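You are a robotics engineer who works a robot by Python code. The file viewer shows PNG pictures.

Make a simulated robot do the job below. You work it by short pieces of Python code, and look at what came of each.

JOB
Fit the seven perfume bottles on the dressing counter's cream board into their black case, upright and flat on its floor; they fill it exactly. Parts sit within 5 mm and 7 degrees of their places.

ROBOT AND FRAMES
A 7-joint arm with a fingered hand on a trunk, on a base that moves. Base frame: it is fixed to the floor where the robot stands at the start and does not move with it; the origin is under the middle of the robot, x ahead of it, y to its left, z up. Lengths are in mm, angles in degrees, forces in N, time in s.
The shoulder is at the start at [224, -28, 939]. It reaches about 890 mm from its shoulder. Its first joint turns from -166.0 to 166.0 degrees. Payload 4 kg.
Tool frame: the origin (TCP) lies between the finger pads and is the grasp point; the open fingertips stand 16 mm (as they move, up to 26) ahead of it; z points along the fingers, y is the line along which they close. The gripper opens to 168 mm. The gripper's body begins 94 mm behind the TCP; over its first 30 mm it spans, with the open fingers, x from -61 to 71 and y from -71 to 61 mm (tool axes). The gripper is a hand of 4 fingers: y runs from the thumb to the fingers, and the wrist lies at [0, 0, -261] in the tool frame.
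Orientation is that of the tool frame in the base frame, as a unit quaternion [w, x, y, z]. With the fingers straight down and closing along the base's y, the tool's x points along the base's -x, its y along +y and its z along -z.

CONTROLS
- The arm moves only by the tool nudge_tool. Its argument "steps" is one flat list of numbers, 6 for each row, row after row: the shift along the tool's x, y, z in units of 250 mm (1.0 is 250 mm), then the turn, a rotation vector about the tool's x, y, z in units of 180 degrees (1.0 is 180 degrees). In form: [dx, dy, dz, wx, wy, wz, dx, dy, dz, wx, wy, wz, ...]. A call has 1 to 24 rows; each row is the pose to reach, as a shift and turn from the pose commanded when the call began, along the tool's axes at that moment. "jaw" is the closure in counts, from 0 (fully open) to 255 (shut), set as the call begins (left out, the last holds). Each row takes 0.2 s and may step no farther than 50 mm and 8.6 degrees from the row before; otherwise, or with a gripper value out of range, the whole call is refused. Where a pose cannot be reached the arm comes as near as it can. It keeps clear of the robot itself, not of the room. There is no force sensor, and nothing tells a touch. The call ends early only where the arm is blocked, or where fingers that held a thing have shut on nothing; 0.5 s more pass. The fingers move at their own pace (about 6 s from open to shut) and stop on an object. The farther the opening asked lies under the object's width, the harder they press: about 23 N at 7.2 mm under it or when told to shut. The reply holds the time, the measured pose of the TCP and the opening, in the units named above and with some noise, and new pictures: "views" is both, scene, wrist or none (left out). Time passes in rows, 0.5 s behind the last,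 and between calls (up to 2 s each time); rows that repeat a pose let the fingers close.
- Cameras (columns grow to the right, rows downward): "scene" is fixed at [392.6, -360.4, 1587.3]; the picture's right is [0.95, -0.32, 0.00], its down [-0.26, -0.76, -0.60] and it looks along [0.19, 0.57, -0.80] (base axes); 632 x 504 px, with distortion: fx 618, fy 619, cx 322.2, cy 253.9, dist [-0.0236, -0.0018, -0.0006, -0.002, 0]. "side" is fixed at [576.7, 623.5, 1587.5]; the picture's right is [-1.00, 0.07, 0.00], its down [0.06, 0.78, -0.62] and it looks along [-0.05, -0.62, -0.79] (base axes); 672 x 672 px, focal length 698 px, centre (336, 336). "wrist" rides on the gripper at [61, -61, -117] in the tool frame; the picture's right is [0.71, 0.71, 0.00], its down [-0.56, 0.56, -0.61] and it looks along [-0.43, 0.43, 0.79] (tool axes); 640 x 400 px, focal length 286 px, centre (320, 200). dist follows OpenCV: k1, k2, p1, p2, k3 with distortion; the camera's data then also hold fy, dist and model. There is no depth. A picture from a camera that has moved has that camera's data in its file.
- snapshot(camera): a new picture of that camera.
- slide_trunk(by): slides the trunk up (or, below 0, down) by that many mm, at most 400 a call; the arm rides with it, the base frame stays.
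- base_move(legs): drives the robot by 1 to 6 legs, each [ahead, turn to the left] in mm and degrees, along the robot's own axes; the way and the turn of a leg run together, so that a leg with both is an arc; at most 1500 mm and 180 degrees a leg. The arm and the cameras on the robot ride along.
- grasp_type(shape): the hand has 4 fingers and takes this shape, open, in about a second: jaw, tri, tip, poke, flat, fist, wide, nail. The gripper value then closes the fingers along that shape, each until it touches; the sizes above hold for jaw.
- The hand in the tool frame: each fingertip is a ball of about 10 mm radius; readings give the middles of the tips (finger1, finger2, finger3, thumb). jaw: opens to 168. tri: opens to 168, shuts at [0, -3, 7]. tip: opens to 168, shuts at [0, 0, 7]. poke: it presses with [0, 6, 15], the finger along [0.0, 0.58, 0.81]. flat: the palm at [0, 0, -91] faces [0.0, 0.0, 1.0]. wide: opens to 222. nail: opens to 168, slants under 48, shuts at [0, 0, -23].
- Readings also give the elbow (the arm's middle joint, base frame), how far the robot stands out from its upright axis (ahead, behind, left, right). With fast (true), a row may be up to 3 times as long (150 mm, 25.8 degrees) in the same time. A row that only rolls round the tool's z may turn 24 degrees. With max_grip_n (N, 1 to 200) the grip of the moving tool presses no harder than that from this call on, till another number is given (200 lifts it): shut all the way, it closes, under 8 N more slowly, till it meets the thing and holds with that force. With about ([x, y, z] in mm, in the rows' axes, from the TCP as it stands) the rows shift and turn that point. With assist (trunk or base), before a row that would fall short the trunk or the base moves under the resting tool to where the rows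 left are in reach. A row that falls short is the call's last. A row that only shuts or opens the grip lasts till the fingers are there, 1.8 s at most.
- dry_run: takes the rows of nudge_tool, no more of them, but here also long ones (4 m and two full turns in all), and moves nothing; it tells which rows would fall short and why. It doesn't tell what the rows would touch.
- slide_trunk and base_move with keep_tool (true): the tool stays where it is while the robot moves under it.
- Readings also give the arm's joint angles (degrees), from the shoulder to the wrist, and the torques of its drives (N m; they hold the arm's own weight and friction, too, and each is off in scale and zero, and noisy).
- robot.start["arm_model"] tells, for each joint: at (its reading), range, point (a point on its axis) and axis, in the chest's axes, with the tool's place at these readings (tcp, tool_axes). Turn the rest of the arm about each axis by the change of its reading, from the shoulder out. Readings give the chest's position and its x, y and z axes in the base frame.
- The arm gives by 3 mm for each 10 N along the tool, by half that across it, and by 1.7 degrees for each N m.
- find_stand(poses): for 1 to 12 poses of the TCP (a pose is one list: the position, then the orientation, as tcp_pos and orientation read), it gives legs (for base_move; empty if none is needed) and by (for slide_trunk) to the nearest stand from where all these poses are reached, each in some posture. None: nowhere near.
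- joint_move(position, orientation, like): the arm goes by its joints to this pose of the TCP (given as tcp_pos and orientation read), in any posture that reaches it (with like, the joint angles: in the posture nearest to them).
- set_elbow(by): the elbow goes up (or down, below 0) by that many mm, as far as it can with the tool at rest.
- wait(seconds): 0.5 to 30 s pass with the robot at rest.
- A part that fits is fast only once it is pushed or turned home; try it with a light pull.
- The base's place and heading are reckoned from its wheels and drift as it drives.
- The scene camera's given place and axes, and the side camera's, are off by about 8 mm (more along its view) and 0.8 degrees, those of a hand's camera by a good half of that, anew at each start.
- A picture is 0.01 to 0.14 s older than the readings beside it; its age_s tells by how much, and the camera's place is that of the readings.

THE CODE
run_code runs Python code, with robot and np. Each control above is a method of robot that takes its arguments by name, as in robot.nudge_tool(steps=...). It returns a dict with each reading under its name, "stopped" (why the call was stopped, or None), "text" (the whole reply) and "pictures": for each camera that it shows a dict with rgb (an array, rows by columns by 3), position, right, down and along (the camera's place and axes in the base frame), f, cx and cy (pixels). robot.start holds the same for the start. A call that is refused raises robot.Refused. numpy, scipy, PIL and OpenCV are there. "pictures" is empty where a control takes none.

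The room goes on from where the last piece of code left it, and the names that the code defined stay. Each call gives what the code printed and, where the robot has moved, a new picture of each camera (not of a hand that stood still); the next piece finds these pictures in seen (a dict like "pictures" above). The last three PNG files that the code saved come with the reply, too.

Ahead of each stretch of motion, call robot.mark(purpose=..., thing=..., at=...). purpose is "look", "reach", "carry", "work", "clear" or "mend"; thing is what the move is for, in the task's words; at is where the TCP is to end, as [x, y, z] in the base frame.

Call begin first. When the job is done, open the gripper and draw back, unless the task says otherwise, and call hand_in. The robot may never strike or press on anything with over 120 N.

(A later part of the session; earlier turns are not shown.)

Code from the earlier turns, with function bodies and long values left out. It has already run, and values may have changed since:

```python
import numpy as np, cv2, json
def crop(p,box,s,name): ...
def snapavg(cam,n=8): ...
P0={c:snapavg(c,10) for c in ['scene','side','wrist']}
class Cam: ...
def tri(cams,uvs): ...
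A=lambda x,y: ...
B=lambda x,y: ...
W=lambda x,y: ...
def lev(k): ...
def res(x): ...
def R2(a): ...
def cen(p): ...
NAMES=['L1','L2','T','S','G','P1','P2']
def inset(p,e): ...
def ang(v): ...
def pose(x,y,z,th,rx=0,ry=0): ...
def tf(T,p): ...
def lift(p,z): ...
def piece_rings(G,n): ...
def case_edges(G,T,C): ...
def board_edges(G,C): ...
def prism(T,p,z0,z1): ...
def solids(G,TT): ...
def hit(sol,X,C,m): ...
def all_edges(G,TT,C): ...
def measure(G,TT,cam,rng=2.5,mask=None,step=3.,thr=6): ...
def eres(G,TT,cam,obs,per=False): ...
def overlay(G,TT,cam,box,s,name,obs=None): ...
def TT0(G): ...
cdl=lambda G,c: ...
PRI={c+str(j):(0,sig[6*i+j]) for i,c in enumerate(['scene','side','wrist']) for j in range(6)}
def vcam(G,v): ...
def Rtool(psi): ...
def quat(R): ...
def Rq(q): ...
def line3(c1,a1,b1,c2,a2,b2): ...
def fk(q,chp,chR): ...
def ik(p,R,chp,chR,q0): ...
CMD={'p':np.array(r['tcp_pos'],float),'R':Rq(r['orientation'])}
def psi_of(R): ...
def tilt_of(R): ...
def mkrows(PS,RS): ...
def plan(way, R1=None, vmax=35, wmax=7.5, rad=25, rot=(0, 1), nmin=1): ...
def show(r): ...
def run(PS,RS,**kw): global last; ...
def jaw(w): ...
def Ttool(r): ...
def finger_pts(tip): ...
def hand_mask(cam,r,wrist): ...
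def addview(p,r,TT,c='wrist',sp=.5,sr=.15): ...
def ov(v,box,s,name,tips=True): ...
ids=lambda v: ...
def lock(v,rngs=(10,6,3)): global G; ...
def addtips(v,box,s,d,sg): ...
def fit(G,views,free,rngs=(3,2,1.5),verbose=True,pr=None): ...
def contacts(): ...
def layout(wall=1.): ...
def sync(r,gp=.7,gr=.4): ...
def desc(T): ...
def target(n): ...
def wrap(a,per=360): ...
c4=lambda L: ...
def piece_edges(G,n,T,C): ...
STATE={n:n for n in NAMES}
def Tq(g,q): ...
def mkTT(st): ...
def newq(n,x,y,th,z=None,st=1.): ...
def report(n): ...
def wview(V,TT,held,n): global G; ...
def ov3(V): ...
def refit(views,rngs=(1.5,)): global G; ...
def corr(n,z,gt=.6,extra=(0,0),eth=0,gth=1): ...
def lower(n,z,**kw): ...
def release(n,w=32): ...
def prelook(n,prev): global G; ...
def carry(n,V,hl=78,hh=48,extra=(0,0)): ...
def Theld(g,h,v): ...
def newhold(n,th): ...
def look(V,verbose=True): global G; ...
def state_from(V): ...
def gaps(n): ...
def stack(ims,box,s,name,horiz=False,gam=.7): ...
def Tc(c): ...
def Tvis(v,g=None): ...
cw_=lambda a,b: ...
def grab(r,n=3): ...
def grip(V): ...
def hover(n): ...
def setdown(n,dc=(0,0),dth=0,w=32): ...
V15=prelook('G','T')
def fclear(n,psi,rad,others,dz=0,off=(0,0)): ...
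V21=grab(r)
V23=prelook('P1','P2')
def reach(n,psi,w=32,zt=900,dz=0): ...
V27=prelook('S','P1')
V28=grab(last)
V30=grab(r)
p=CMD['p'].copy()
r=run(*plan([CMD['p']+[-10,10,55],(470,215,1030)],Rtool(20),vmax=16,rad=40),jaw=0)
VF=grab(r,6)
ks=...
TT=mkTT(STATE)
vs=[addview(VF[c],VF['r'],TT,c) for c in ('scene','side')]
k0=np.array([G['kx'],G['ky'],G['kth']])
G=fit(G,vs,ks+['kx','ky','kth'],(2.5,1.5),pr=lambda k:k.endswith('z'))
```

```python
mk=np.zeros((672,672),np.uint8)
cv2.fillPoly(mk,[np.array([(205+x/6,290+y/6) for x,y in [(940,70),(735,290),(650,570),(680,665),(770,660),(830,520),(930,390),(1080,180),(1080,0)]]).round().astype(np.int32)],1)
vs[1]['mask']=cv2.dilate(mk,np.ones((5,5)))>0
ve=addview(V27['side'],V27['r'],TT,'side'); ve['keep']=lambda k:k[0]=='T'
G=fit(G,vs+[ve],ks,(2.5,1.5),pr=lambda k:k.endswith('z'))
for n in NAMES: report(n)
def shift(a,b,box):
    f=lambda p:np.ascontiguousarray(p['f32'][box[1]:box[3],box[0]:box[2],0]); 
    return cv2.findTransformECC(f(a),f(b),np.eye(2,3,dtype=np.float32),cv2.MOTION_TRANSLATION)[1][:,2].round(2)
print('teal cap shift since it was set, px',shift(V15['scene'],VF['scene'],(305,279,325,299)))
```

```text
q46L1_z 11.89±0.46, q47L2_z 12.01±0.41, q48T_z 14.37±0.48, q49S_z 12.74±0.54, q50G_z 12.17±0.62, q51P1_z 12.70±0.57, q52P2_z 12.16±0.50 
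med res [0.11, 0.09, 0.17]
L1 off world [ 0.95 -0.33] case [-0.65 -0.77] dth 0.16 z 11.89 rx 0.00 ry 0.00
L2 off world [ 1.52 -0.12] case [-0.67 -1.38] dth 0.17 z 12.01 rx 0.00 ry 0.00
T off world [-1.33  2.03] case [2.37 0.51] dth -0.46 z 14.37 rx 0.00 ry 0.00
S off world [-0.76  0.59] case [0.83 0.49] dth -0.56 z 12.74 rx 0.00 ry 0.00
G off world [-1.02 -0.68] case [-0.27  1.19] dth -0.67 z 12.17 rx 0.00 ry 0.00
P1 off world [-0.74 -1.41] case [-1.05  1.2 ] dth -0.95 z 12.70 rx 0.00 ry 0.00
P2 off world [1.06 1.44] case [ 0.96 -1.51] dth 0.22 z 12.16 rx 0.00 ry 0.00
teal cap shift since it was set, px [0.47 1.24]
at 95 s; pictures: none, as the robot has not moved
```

```python
stack([V15['scene'],V23['scene'],VF['scene']],(280,262,335,340),8,'a.png',True,.8)
stack([V15['side'],V27['side'],VF['side']],(310,345,378,425),7,'b.png',True,.8)
Gs=dict(G); st=dict(STATE)
# fit the teal bottle alone, height and tilt free, in earlier close hand views
for nm,V in [('V15',V15),('V21',V21),('V23',V23),('V28',V28),('V30',V30)]:
    kk=newq('T',531.8,105.3,66.1,G['hf'],st=2); q=STATE['T']; PRI[q+'z']=(G['hf'],5)
    ws=[]
    for v in V['vs']:
        w=dict(v); w['TT']=(lambda f:(lambda g:{**f(g),'T':Tq(g,q)}))(v['TT']); ws.append(w)
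    print(nm,end=' '); G=fit(G,ws,kk,(1.5,1.),pr=lambda k:False); report('T')
kk=newq('T',531.8,105.3,66.1,G['hf'],st=2); q=STATE['T']; PRI[q+'z']=(G['hf'],5); TT=mkTT(STATE)
for v in vs: v['TT']=TT
G=fit(G,vs,kk,(.8,.8),pr=lambda k:False); report('T')
ov(vs[0],(275,235,375,345),10,'c.png',False)
```

```text
V15  
med res [0.16, 0.12, 0.12]
T off world [-1.45  0.39] case [0.89 1.21] dth -0.22 z 12.75 rx 0.05 ry 0.41
V21  
med res [0.13, 0.12, 0.1]
T off world [-1.38  0.85] case [1.29 0.98] dth -0.60 z 12.34 rx 0.82 ry 0.36
V23  
med res [0.12, 0.12, 0.08]
T off world [-0.95  0.78] case [1.07 0.6 ] dth -0.25 z 12.05 rx 0.37 ry -0.17
V28  
med res [0.12, 0.1, 0.12]
T off world [-1.25 -0.3 ] case [0.17 1.28] dth -0.08 z 12.60 rx -0.86 ry 0.15
V30  
med res [0.12, 0.1, 0.06]
T off world [-1.34  0.27] case [0.74 1.15] dth -0.11 z 12.70 rx -0.01 ry 0.27
 
med res [0.08, 0.08]
T off world [-1.3   0.64] case [1.07 0.98] dth -0.33 z 12.60 rx 0.97 ry -0.09
at 95 s; pictures: a.png, b.png, c.png
```

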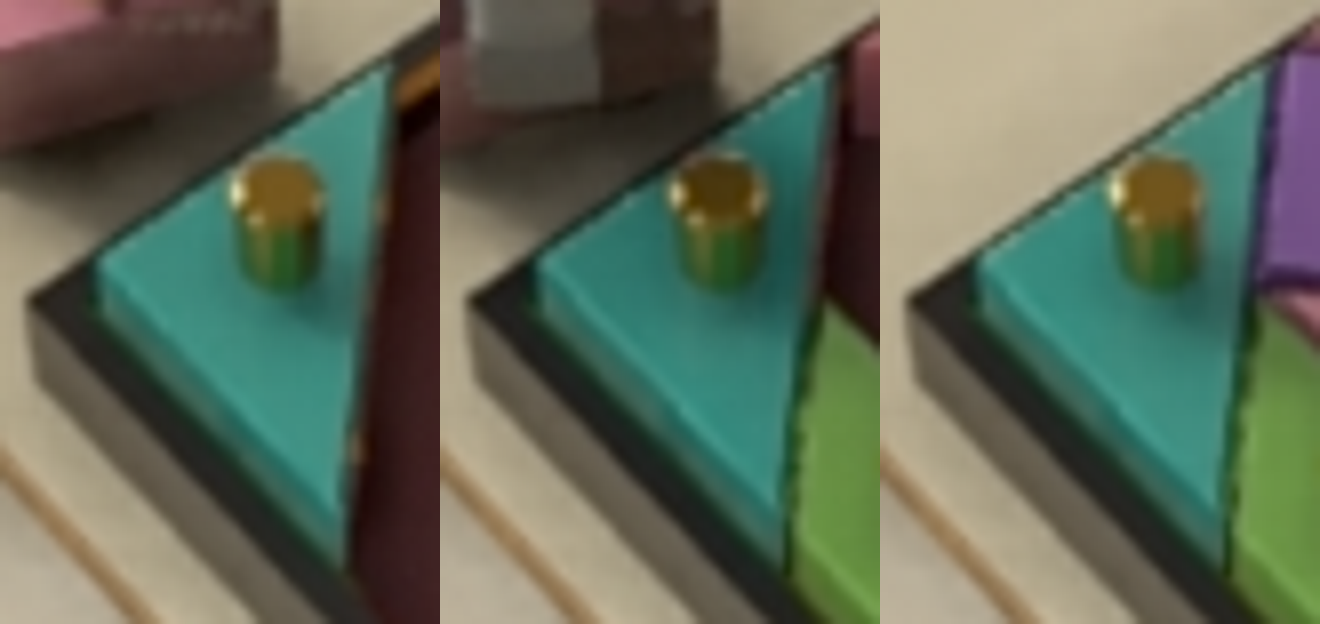

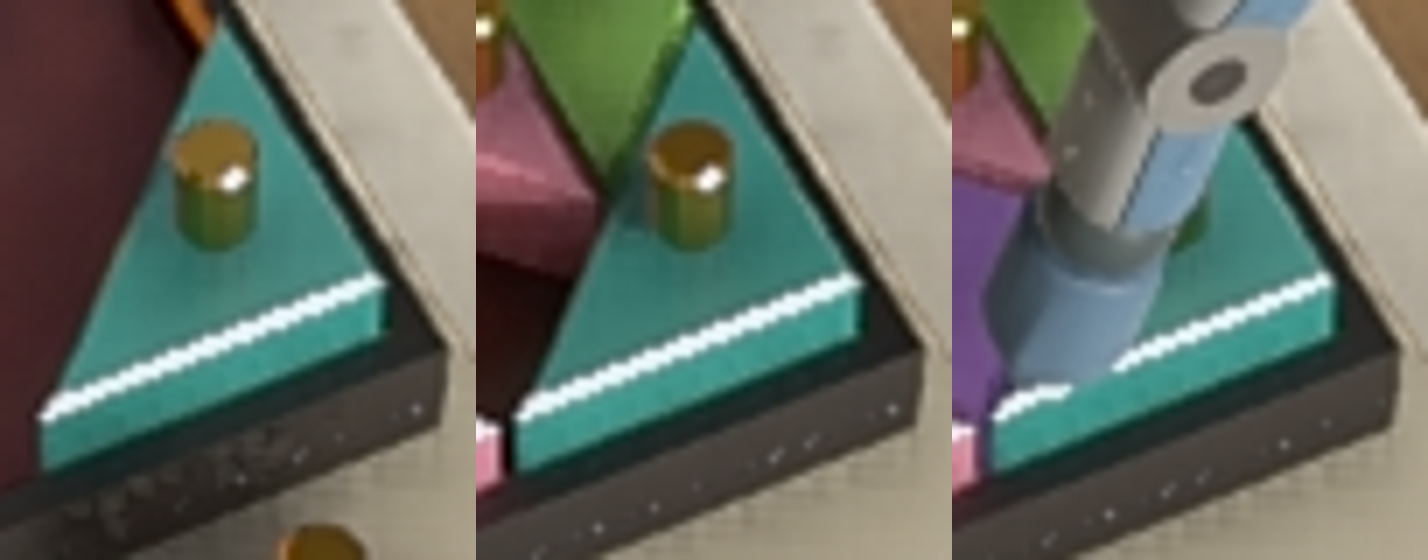

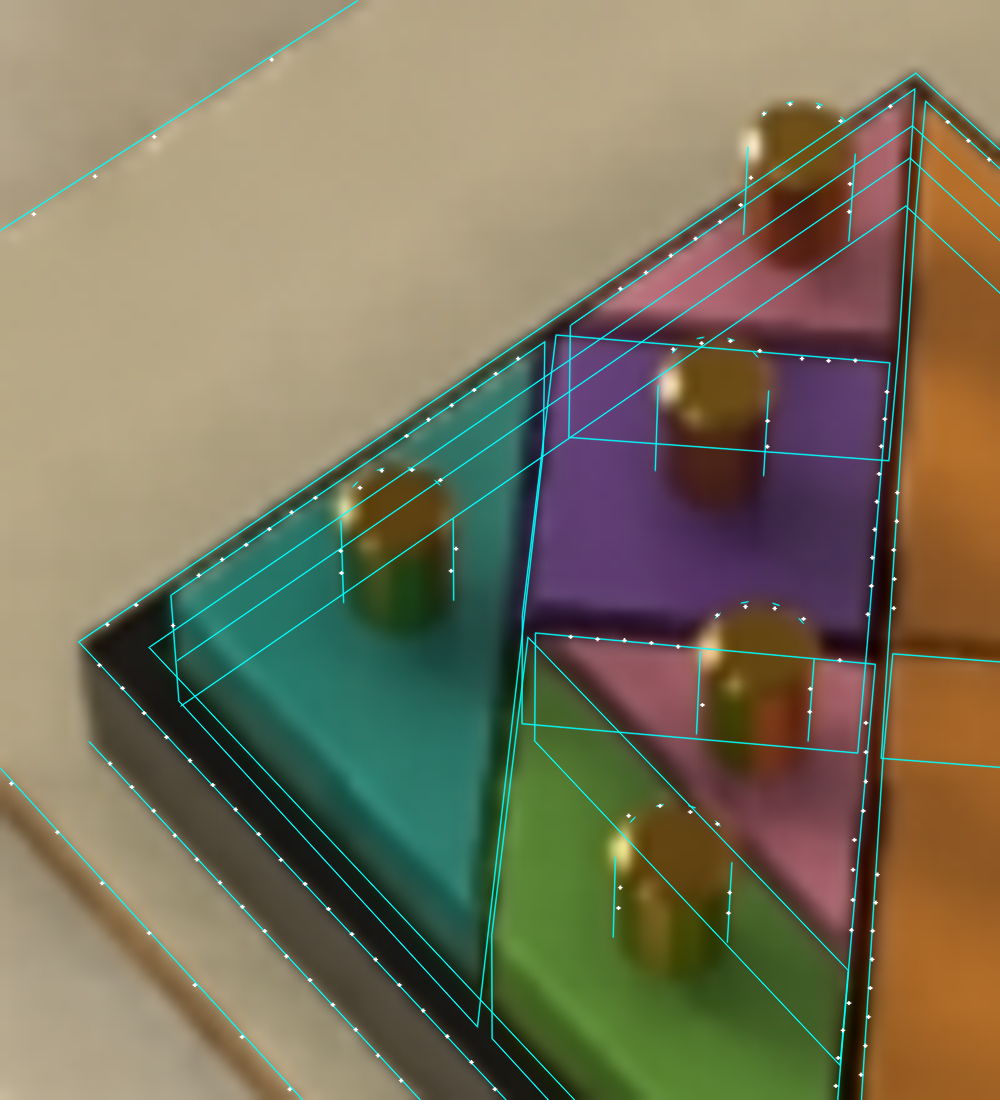

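Request:
hand_in()

```text
Handed in.
```

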